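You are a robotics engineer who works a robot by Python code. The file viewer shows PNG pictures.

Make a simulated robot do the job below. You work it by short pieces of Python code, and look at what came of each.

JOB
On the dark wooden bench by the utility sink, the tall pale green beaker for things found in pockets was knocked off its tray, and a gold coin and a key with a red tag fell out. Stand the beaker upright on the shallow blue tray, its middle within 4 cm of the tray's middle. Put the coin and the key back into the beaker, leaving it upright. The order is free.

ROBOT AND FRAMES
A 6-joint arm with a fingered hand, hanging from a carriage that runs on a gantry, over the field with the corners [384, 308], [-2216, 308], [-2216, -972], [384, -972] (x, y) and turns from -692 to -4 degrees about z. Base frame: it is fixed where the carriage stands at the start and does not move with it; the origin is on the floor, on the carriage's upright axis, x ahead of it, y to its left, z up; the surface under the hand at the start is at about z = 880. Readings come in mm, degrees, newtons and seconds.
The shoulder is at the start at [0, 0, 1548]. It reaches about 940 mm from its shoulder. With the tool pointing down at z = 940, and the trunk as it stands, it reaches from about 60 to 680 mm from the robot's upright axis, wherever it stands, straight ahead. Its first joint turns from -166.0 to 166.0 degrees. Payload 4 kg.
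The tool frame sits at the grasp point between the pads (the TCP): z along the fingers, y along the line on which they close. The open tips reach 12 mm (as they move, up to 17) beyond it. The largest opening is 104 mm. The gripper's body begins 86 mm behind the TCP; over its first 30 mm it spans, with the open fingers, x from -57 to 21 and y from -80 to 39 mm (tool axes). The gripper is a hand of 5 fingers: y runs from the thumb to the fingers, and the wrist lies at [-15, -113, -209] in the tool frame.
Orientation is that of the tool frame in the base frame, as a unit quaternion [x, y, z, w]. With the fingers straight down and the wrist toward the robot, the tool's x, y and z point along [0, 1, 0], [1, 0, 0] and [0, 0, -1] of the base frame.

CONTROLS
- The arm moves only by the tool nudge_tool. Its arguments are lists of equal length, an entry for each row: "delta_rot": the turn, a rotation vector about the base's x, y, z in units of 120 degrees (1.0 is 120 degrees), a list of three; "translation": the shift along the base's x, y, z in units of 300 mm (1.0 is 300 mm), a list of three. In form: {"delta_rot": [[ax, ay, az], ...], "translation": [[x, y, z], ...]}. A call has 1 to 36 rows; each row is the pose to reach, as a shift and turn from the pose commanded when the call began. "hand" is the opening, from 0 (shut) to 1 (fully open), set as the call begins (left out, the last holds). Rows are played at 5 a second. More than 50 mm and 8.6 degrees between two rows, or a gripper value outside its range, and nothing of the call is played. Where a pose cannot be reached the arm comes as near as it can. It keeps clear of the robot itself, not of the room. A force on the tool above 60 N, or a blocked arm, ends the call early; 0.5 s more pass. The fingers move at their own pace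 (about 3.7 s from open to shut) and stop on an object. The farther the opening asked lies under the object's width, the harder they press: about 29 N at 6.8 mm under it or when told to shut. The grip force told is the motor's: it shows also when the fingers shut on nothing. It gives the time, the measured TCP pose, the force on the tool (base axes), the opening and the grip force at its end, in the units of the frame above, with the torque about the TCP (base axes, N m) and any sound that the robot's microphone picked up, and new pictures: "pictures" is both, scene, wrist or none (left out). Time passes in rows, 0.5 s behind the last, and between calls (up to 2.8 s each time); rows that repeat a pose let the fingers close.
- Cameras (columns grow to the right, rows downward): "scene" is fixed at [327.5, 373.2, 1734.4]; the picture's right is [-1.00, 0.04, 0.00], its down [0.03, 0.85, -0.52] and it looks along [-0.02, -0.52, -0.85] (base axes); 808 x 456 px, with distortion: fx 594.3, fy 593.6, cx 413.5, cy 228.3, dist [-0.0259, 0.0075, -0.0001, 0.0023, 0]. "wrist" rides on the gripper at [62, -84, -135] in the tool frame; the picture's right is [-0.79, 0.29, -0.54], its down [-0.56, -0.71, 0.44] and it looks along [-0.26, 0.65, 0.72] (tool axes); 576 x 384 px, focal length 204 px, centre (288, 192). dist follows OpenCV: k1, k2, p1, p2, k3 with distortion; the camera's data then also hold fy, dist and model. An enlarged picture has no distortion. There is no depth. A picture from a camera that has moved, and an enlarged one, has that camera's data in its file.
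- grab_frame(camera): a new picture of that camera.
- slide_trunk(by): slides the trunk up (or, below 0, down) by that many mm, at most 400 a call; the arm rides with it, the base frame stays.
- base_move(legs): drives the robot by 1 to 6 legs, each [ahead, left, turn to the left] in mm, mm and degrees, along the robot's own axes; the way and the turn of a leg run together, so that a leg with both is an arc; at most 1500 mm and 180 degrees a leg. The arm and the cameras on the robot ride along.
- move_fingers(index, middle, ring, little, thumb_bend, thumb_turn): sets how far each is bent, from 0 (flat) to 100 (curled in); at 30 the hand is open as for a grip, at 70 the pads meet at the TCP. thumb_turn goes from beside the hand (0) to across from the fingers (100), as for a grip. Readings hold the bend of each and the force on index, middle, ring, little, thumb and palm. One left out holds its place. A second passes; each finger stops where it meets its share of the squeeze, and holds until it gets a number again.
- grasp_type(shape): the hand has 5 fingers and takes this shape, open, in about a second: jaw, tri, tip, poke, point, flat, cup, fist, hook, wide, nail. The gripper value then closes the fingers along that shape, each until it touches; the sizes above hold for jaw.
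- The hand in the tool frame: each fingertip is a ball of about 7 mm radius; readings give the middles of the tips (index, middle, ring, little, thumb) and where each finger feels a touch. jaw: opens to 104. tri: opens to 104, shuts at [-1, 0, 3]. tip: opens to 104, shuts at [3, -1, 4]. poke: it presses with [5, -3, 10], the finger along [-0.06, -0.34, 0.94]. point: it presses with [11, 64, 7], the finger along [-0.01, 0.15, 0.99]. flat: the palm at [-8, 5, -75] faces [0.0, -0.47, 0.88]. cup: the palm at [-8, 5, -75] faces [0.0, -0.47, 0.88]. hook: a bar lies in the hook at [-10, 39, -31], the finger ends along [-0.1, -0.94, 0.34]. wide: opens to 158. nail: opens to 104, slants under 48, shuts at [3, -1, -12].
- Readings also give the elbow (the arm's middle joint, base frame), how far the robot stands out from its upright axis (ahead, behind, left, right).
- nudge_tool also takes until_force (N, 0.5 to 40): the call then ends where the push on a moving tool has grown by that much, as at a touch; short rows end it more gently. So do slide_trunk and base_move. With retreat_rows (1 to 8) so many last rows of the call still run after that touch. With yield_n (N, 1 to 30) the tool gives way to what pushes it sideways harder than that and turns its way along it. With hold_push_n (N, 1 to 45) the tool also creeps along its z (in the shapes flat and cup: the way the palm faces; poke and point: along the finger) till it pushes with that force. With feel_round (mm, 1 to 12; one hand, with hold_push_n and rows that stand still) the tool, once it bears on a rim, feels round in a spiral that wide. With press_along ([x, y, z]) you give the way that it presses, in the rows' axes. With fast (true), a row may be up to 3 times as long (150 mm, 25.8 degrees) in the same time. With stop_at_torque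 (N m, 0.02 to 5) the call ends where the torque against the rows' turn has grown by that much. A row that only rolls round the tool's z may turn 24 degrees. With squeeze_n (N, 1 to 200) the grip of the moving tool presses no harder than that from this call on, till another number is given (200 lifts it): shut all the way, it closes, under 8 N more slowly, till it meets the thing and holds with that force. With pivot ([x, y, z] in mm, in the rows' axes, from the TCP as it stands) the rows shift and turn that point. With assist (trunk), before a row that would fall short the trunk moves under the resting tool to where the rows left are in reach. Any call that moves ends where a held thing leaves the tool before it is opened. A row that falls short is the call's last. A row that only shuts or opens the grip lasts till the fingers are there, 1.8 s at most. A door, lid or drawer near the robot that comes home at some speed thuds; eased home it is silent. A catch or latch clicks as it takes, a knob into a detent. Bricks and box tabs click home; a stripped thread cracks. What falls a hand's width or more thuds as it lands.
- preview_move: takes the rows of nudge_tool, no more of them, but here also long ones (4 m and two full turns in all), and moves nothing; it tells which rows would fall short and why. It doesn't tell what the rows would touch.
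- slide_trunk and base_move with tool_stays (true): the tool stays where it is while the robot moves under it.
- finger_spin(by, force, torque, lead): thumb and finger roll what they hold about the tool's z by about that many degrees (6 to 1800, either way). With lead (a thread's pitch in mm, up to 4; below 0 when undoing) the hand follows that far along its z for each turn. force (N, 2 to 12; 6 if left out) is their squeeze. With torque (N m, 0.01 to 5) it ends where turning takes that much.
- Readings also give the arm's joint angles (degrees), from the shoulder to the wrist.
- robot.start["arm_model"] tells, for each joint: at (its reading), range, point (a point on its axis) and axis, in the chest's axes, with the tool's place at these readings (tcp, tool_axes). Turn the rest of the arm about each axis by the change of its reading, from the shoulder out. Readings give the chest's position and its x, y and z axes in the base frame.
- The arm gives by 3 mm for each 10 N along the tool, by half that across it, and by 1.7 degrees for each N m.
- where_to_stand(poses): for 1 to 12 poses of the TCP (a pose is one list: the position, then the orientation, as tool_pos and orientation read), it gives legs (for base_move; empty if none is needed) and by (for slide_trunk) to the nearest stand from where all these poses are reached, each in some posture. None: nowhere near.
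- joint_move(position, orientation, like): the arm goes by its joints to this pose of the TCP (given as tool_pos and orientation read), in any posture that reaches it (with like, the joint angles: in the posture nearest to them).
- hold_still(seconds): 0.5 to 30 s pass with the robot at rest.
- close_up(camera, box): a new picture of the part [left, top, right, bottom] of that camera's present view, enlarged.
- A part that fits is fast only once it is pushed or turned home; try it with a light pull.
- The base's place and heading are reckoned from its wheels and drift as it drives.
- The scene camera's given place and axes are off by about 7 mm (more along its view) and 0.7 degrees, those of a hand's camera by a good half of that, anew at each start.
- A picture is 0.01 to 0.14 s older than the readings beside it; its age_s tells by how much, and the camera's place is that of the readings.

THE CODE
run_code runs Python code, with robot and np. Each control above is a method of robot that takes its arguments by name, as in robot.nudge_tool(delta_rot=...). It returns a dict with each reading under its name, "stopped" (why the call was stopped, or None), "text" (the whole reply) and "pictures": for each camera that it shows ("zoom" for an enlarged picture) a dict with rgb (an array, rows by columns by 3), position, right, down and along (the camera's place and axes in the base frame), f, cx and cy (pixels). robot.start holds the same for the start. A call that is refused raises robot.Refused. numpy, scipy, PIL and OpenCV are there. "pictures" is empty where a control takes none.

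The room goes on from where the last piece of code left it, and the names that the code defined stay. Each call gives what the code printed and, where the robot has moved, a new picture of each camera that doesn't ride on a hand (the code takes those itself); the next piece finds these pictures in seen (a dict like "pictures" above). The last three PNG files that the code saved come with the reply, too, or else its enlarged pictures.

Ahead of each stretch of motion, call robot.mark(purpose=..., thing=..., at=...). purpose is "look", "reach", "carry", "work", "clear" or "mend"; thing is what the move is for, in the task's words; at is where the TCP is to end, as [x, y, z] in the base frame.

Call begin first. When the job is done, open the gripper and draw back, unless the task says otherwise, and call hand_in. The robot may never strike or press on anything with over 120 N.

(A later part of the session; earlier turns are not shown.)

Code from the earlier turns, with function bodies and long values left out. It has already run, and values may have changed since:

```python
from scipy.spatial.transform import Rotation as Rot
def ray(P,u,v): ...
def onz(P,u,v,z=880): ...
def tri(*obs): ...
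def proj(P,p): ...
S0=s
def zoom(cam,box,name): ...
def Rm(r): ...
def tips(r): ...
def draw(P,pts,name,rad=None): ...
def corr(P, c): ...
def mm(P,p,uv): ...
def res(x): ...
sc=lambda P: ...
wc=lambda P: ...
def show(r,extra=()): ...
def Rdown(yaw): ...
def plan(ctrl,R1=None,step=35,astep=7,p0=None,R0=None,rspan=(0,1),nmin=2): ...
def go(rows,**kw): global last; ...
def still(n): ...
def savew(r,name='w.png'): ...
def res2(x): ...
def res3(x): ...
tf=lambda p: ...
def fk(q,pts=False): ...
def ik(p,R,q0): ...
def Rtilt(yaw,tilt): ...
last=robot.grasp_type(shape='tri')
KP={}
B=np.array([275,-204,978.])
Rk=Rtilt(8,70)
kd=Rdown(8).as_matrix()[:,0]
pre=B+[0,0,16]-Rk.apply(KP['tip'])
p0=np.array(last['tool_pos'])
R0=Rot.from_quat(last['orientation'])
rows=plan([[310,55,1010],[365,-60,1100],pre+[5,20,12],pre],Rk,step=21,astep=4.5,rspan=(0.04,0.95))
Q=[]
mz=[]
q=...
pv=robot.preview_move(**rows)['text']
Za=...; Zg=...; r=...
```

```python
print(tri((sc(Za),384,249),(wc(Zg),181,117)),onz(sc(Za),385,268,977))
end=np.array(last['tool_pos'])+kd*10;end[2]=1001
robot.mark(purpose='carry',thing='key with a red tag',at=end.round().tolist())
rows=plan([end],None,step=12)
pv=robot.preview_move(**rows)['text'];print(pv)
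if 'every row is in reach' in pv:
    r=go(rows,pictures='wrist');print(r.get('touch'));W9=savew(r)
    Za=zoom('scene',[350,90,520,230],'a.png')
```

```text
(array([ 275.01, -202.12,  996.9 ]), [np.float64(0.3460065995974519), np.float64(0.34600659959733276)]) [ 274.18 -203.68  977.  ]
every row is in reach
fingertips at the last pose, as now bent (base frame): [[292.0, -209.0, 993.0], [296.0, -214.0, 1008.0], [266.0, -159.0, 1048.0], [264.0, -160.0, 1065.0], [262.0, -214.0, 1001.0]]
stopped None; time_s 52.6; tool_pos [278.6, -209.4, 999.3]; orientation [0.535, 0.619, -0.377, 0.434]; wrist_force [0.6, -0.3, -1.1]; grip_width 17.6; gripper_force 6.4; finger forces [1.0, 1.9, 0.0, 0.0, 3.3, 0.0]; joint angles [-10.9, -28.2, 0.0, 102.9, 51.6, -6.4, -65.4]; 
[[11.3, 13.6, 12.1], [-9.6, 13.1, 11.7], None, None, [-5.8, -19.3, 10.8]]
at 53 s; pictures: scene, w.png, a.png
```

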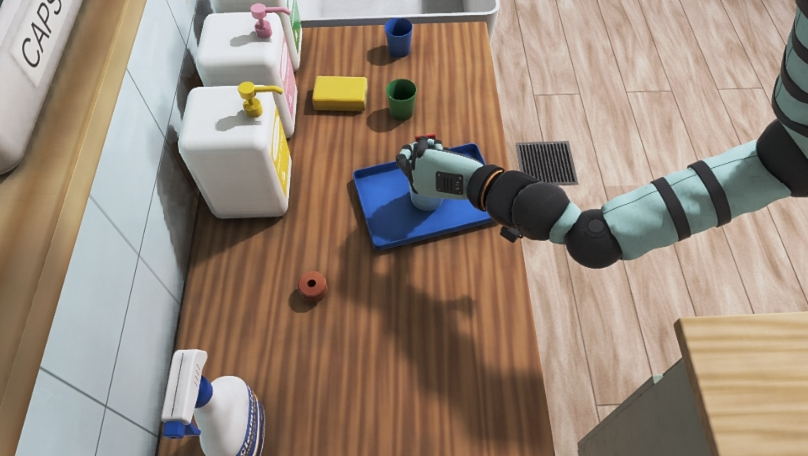

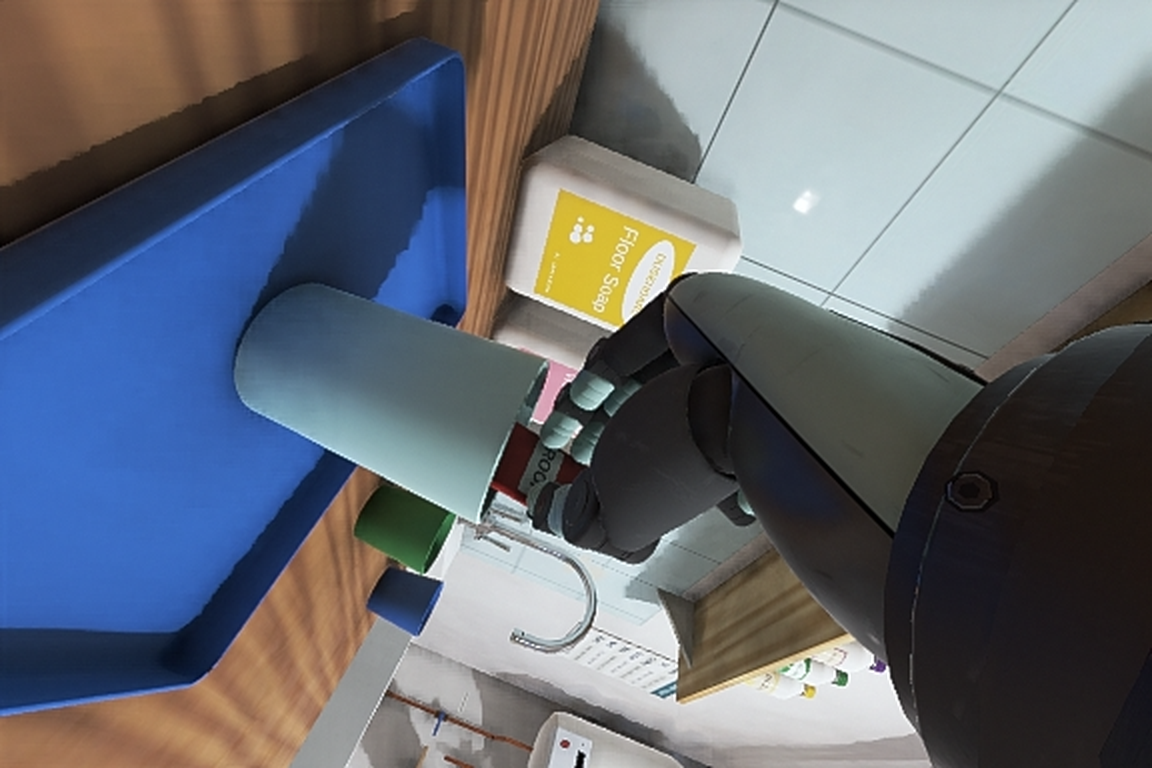

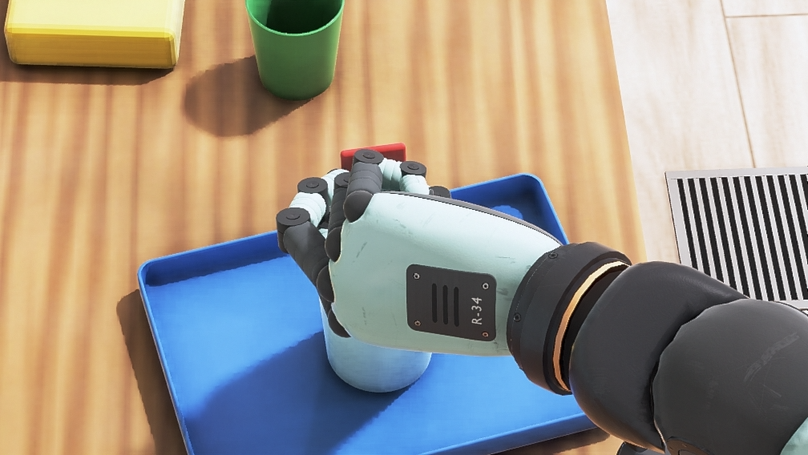

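```python
robot.mark(purpose='clear',thing='key with a red tag',at=[278,-209,1000])
r=go(still(6),hand=0.48,pictures='wrist');print(r['text']);W9=savew(r)
Za=zoom('scene',[350,90,520,230],'a.png')
```

```text
stopped None; time_s 54.5; tool_pos [278.8, -209.4, 999.5]; orientation [0.535, 0.619, -0.377, 0.434]; wrist_force [0.2, 0.2, 0.6]; grip_width 49.2; gripper_force 0.0; finger forces [0.0, 0.0, 0.0, 0.0, 0.0, 0.0]; joint angles [-10.9, -28.2, 0.0, 103.0, 51.6, -6.5, -65.4]; 
time_s: 54.5
tool_pos: [278.8, -209.4, 999.5]
orientation: [0.535, 0.619, -0.377, 0.434]
wrist_force: [0.2, 0.2, 0.6]
mean force: [-0.02, -0.05, 0.02]
moment: [0.04, -0.01, 0.02]
grip_width: 49.2
gripper_force: 0.0
shape: tri
bend: [51.0, 51.0, 95.0, 96.0, 50.0, 100.0]
finger forces: [0.0, 0.0, 0.0, 0.0, 0.0, 0.0]
fingertips: [[7.7, 32.4, 4.4], [-10.2, 32.8, 3.7], [-25.4, -6.9, -54.8], [-41.9, -10.1, -61.8], [-0.2, -32.8, 1.2]]
joint angles: [-10.9, -28.2, 0.0, 103.0, 51.6, -6.5, -65.4]
elbow: [-141.7, -28.0, 1199.2]
joints allow a turn about the tool's z of: [30.0, -70.0]
trunk travel left (down, up): [-498.0, 100.0]
robot x, y, heading: [-0.3, 1.2, 0.2]
stands out: [341.0, 211.0, 94.0, 229.0]
chest position: [0.2, 0.1, 1547.4]
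chest axes: [[1.0, 0.0, 0.0], [0.0, 1.0, 0.0], [0.0, 0.0, 1.0]]
at 55 s; pictures: scene, w.png, a.png
```

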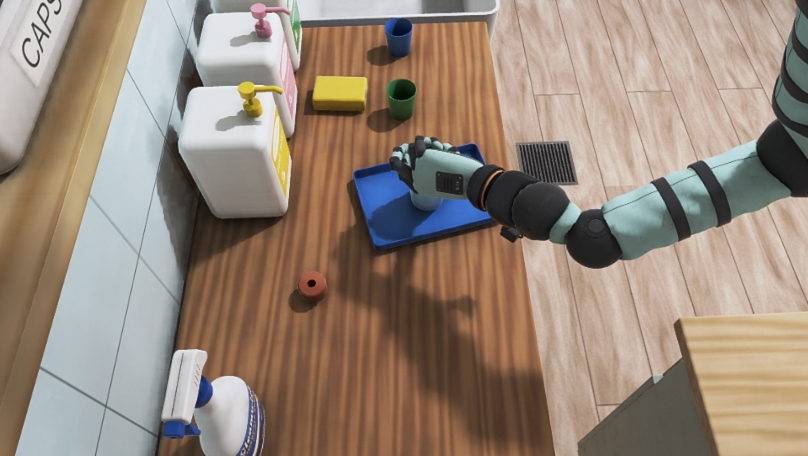

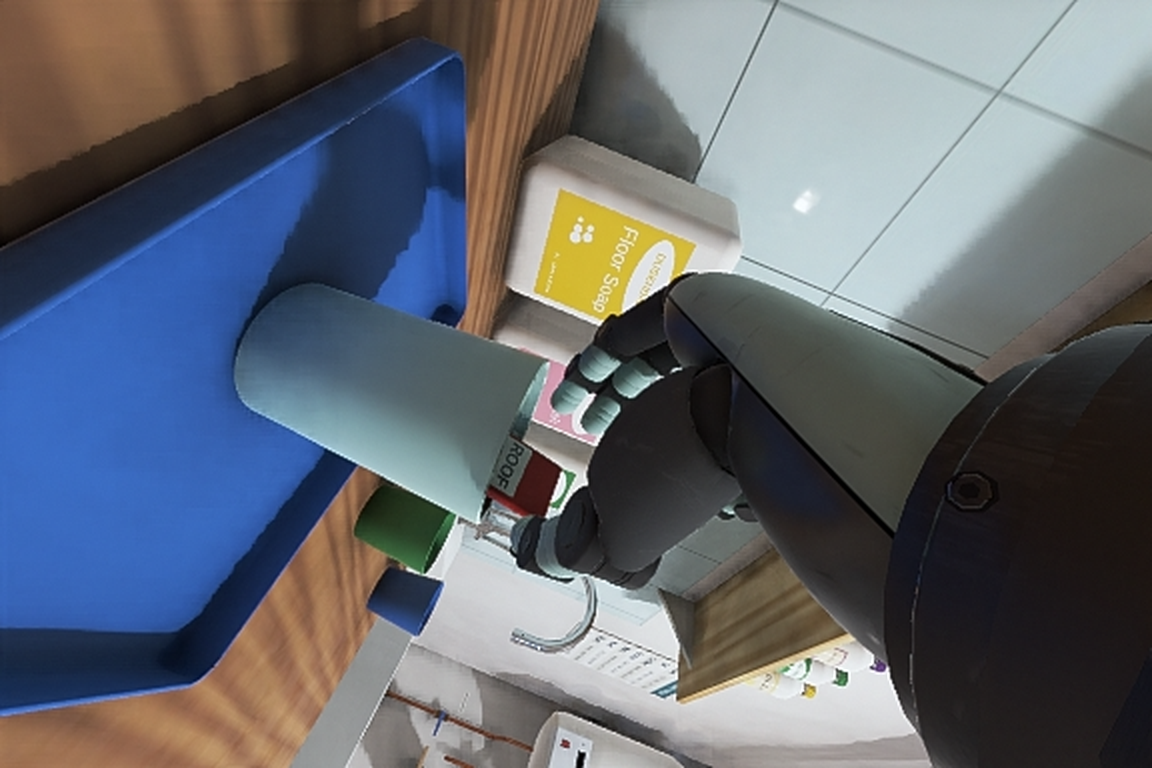

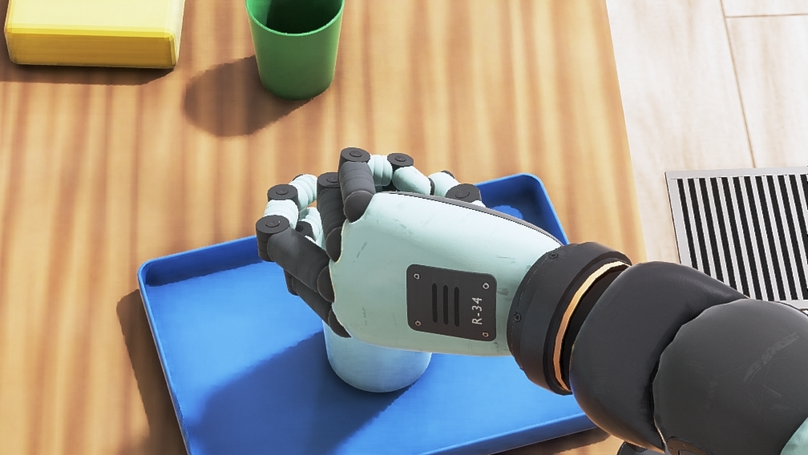

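```python
robot.mark(purpose='clear',thing='key with a red tag',at=[360,-170,1085])
rows=plan([[276,-185,1060],[320,-170,1085],[360,-170,1085]],Rtilt(-10,15),step=25,astep=6,rspan=(0.2,1))
p0=np.array(last['tool_pos']);R0=Rot.from_quat(last['orientation']);q=last['joint angles']
for t,v in zip(rows['translation'],rows['delta_rot']):
    p=p0+300*np.array(t);R=Rot.from_rotvec(np.radians(120*np.array(v)))*R0
    q,e=ik(p,R,q);print(p.round(),q.round())
pv=robot.preview_move(**rows)['text'];print(pv)
if 'every row is in reach' in pv:
    r=go(rows,hand=1.0,pictures='wrist');print(r.get('heard'))
    Za=zoom('scene',[330,110,530,260],'a.png')
    c=proj(wc(r['pictures']['wrist']),[275,-204,950]);print(c)
    u,v=np.clip(c,[70,55],[506,329])
    Zg=zoom('wrist',[int(u-70),int(v-55),int(u+70),int(v+55)],'b.png')
```

```text
[ 279. -207. 1005.] [-12. -28.   0. 104.  53.  -7. -66.]
[ 279. -204. 1012.] [-14. -29.   0. 106.  55.  -8. -67.]
[ 280. -201. 1021.] [-16. -29.   0. 107.  57. -10. -68.]
[ 282. -197. 1030.] [-19. -29.   0. 109.  60. -11. -69.]
[ 285. -192. 1040.] [-18. -28.   0. 114.  60. -16. -70.]
[ 290. -188. 1049.] [-16. -27.   0. 118.  60. -22. -71.]
[ 296. -184. 1057.] [-14. -26.   0. 122.  60. -29. -72.]
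[ 303. -181. 1065.] [-11. -24.   0. 125.  60. -36. -73.]
[ 312. -177. 1071.] [ -8. -21.   0. 127.  61. -43. -74.]
[ 320. -175. 1076.] [ -5. -17.   0. 129.  62. -50. -75.]
[ 329. -173. 1080.] [ -2. -14.   0. 129.  64. -56. -76.]
[ 337. -172. 1082.] [  1. -11.   0. 129.  67. -62. -78.]
[ 345. -171. 1084.] [  3.  -7.   0. 129.  70. -67. -80.]
[ 351. -170. 1085.] [  5.  -5.   0. 128.  74. -71. -82.]
[ 356. -170. 1085.] [  6.  -2.   0. 127.  79. -74. -86.]
[ 360. -170. 1085.] [  7.   0.   0. 126.  84. -76. -91.]
every row is in reach
fingertips at the last pose, as now bent (base frame): [[393.0, -169.0, 1080.0], [390.0, -186.0, 1085.0], [351.0, -180.0, 1146.0], [346.0, -192.0, 1157.0], [327.0, -165.0, 1084.0]]
stopped None; time_s 58.1; tool_pos [361.2, -169.9, 1087.0]; orientation [0.759, 0.637, -0.1, 0.086]; wrist_force [1.1, 0.1, -0.2]; grip_width 103.9; gripper_force 0.0; finger forces [0.0, 0.0, 0.1, 0.1, 0.0, 0.0]; joint angles [7.4, -0.1, 0.0, 125.9, 82.0, -76.3, -89.1]; 
None
[197.66 333.35]
at 58 s; pictures: scene, a.png, b.png
```

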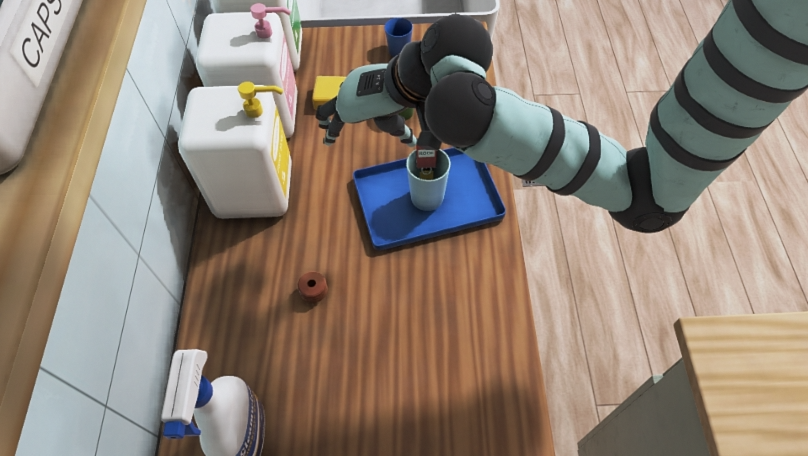

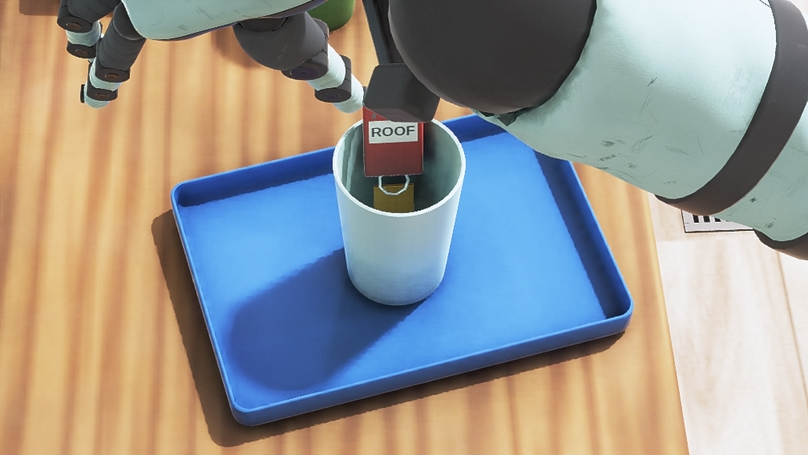

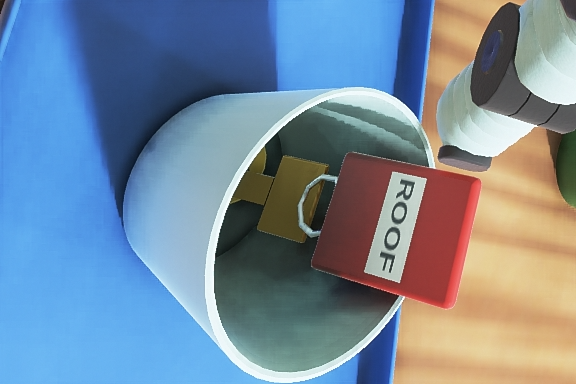

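```python
Q=sc(Za)
tc=(onz(Q,168,184,899)+onz(Q,637,316,899))/2
bc=onz(Q,399,162,977);print(tc,bc,np.linalg.norm((tc-bc)[:2]),tips(last))
```

```text
[ 274.19 -203.65  899.  ] [ 274.09 -205.29  977.  ] 1.6457620359310203 [[ 420.89 -170.06 1080.39]
 [ 417.8  -191.03 1085.92]
 [ 352.46 -178.7  1146.51]
 [ 346.83 -192.02 1157.58]
 [ 302.63 -160.6  1085.11]]
at 58 s; pictures: none, as the robot has not moved
```

Request:
hand_in()

```text
Handed in.
```

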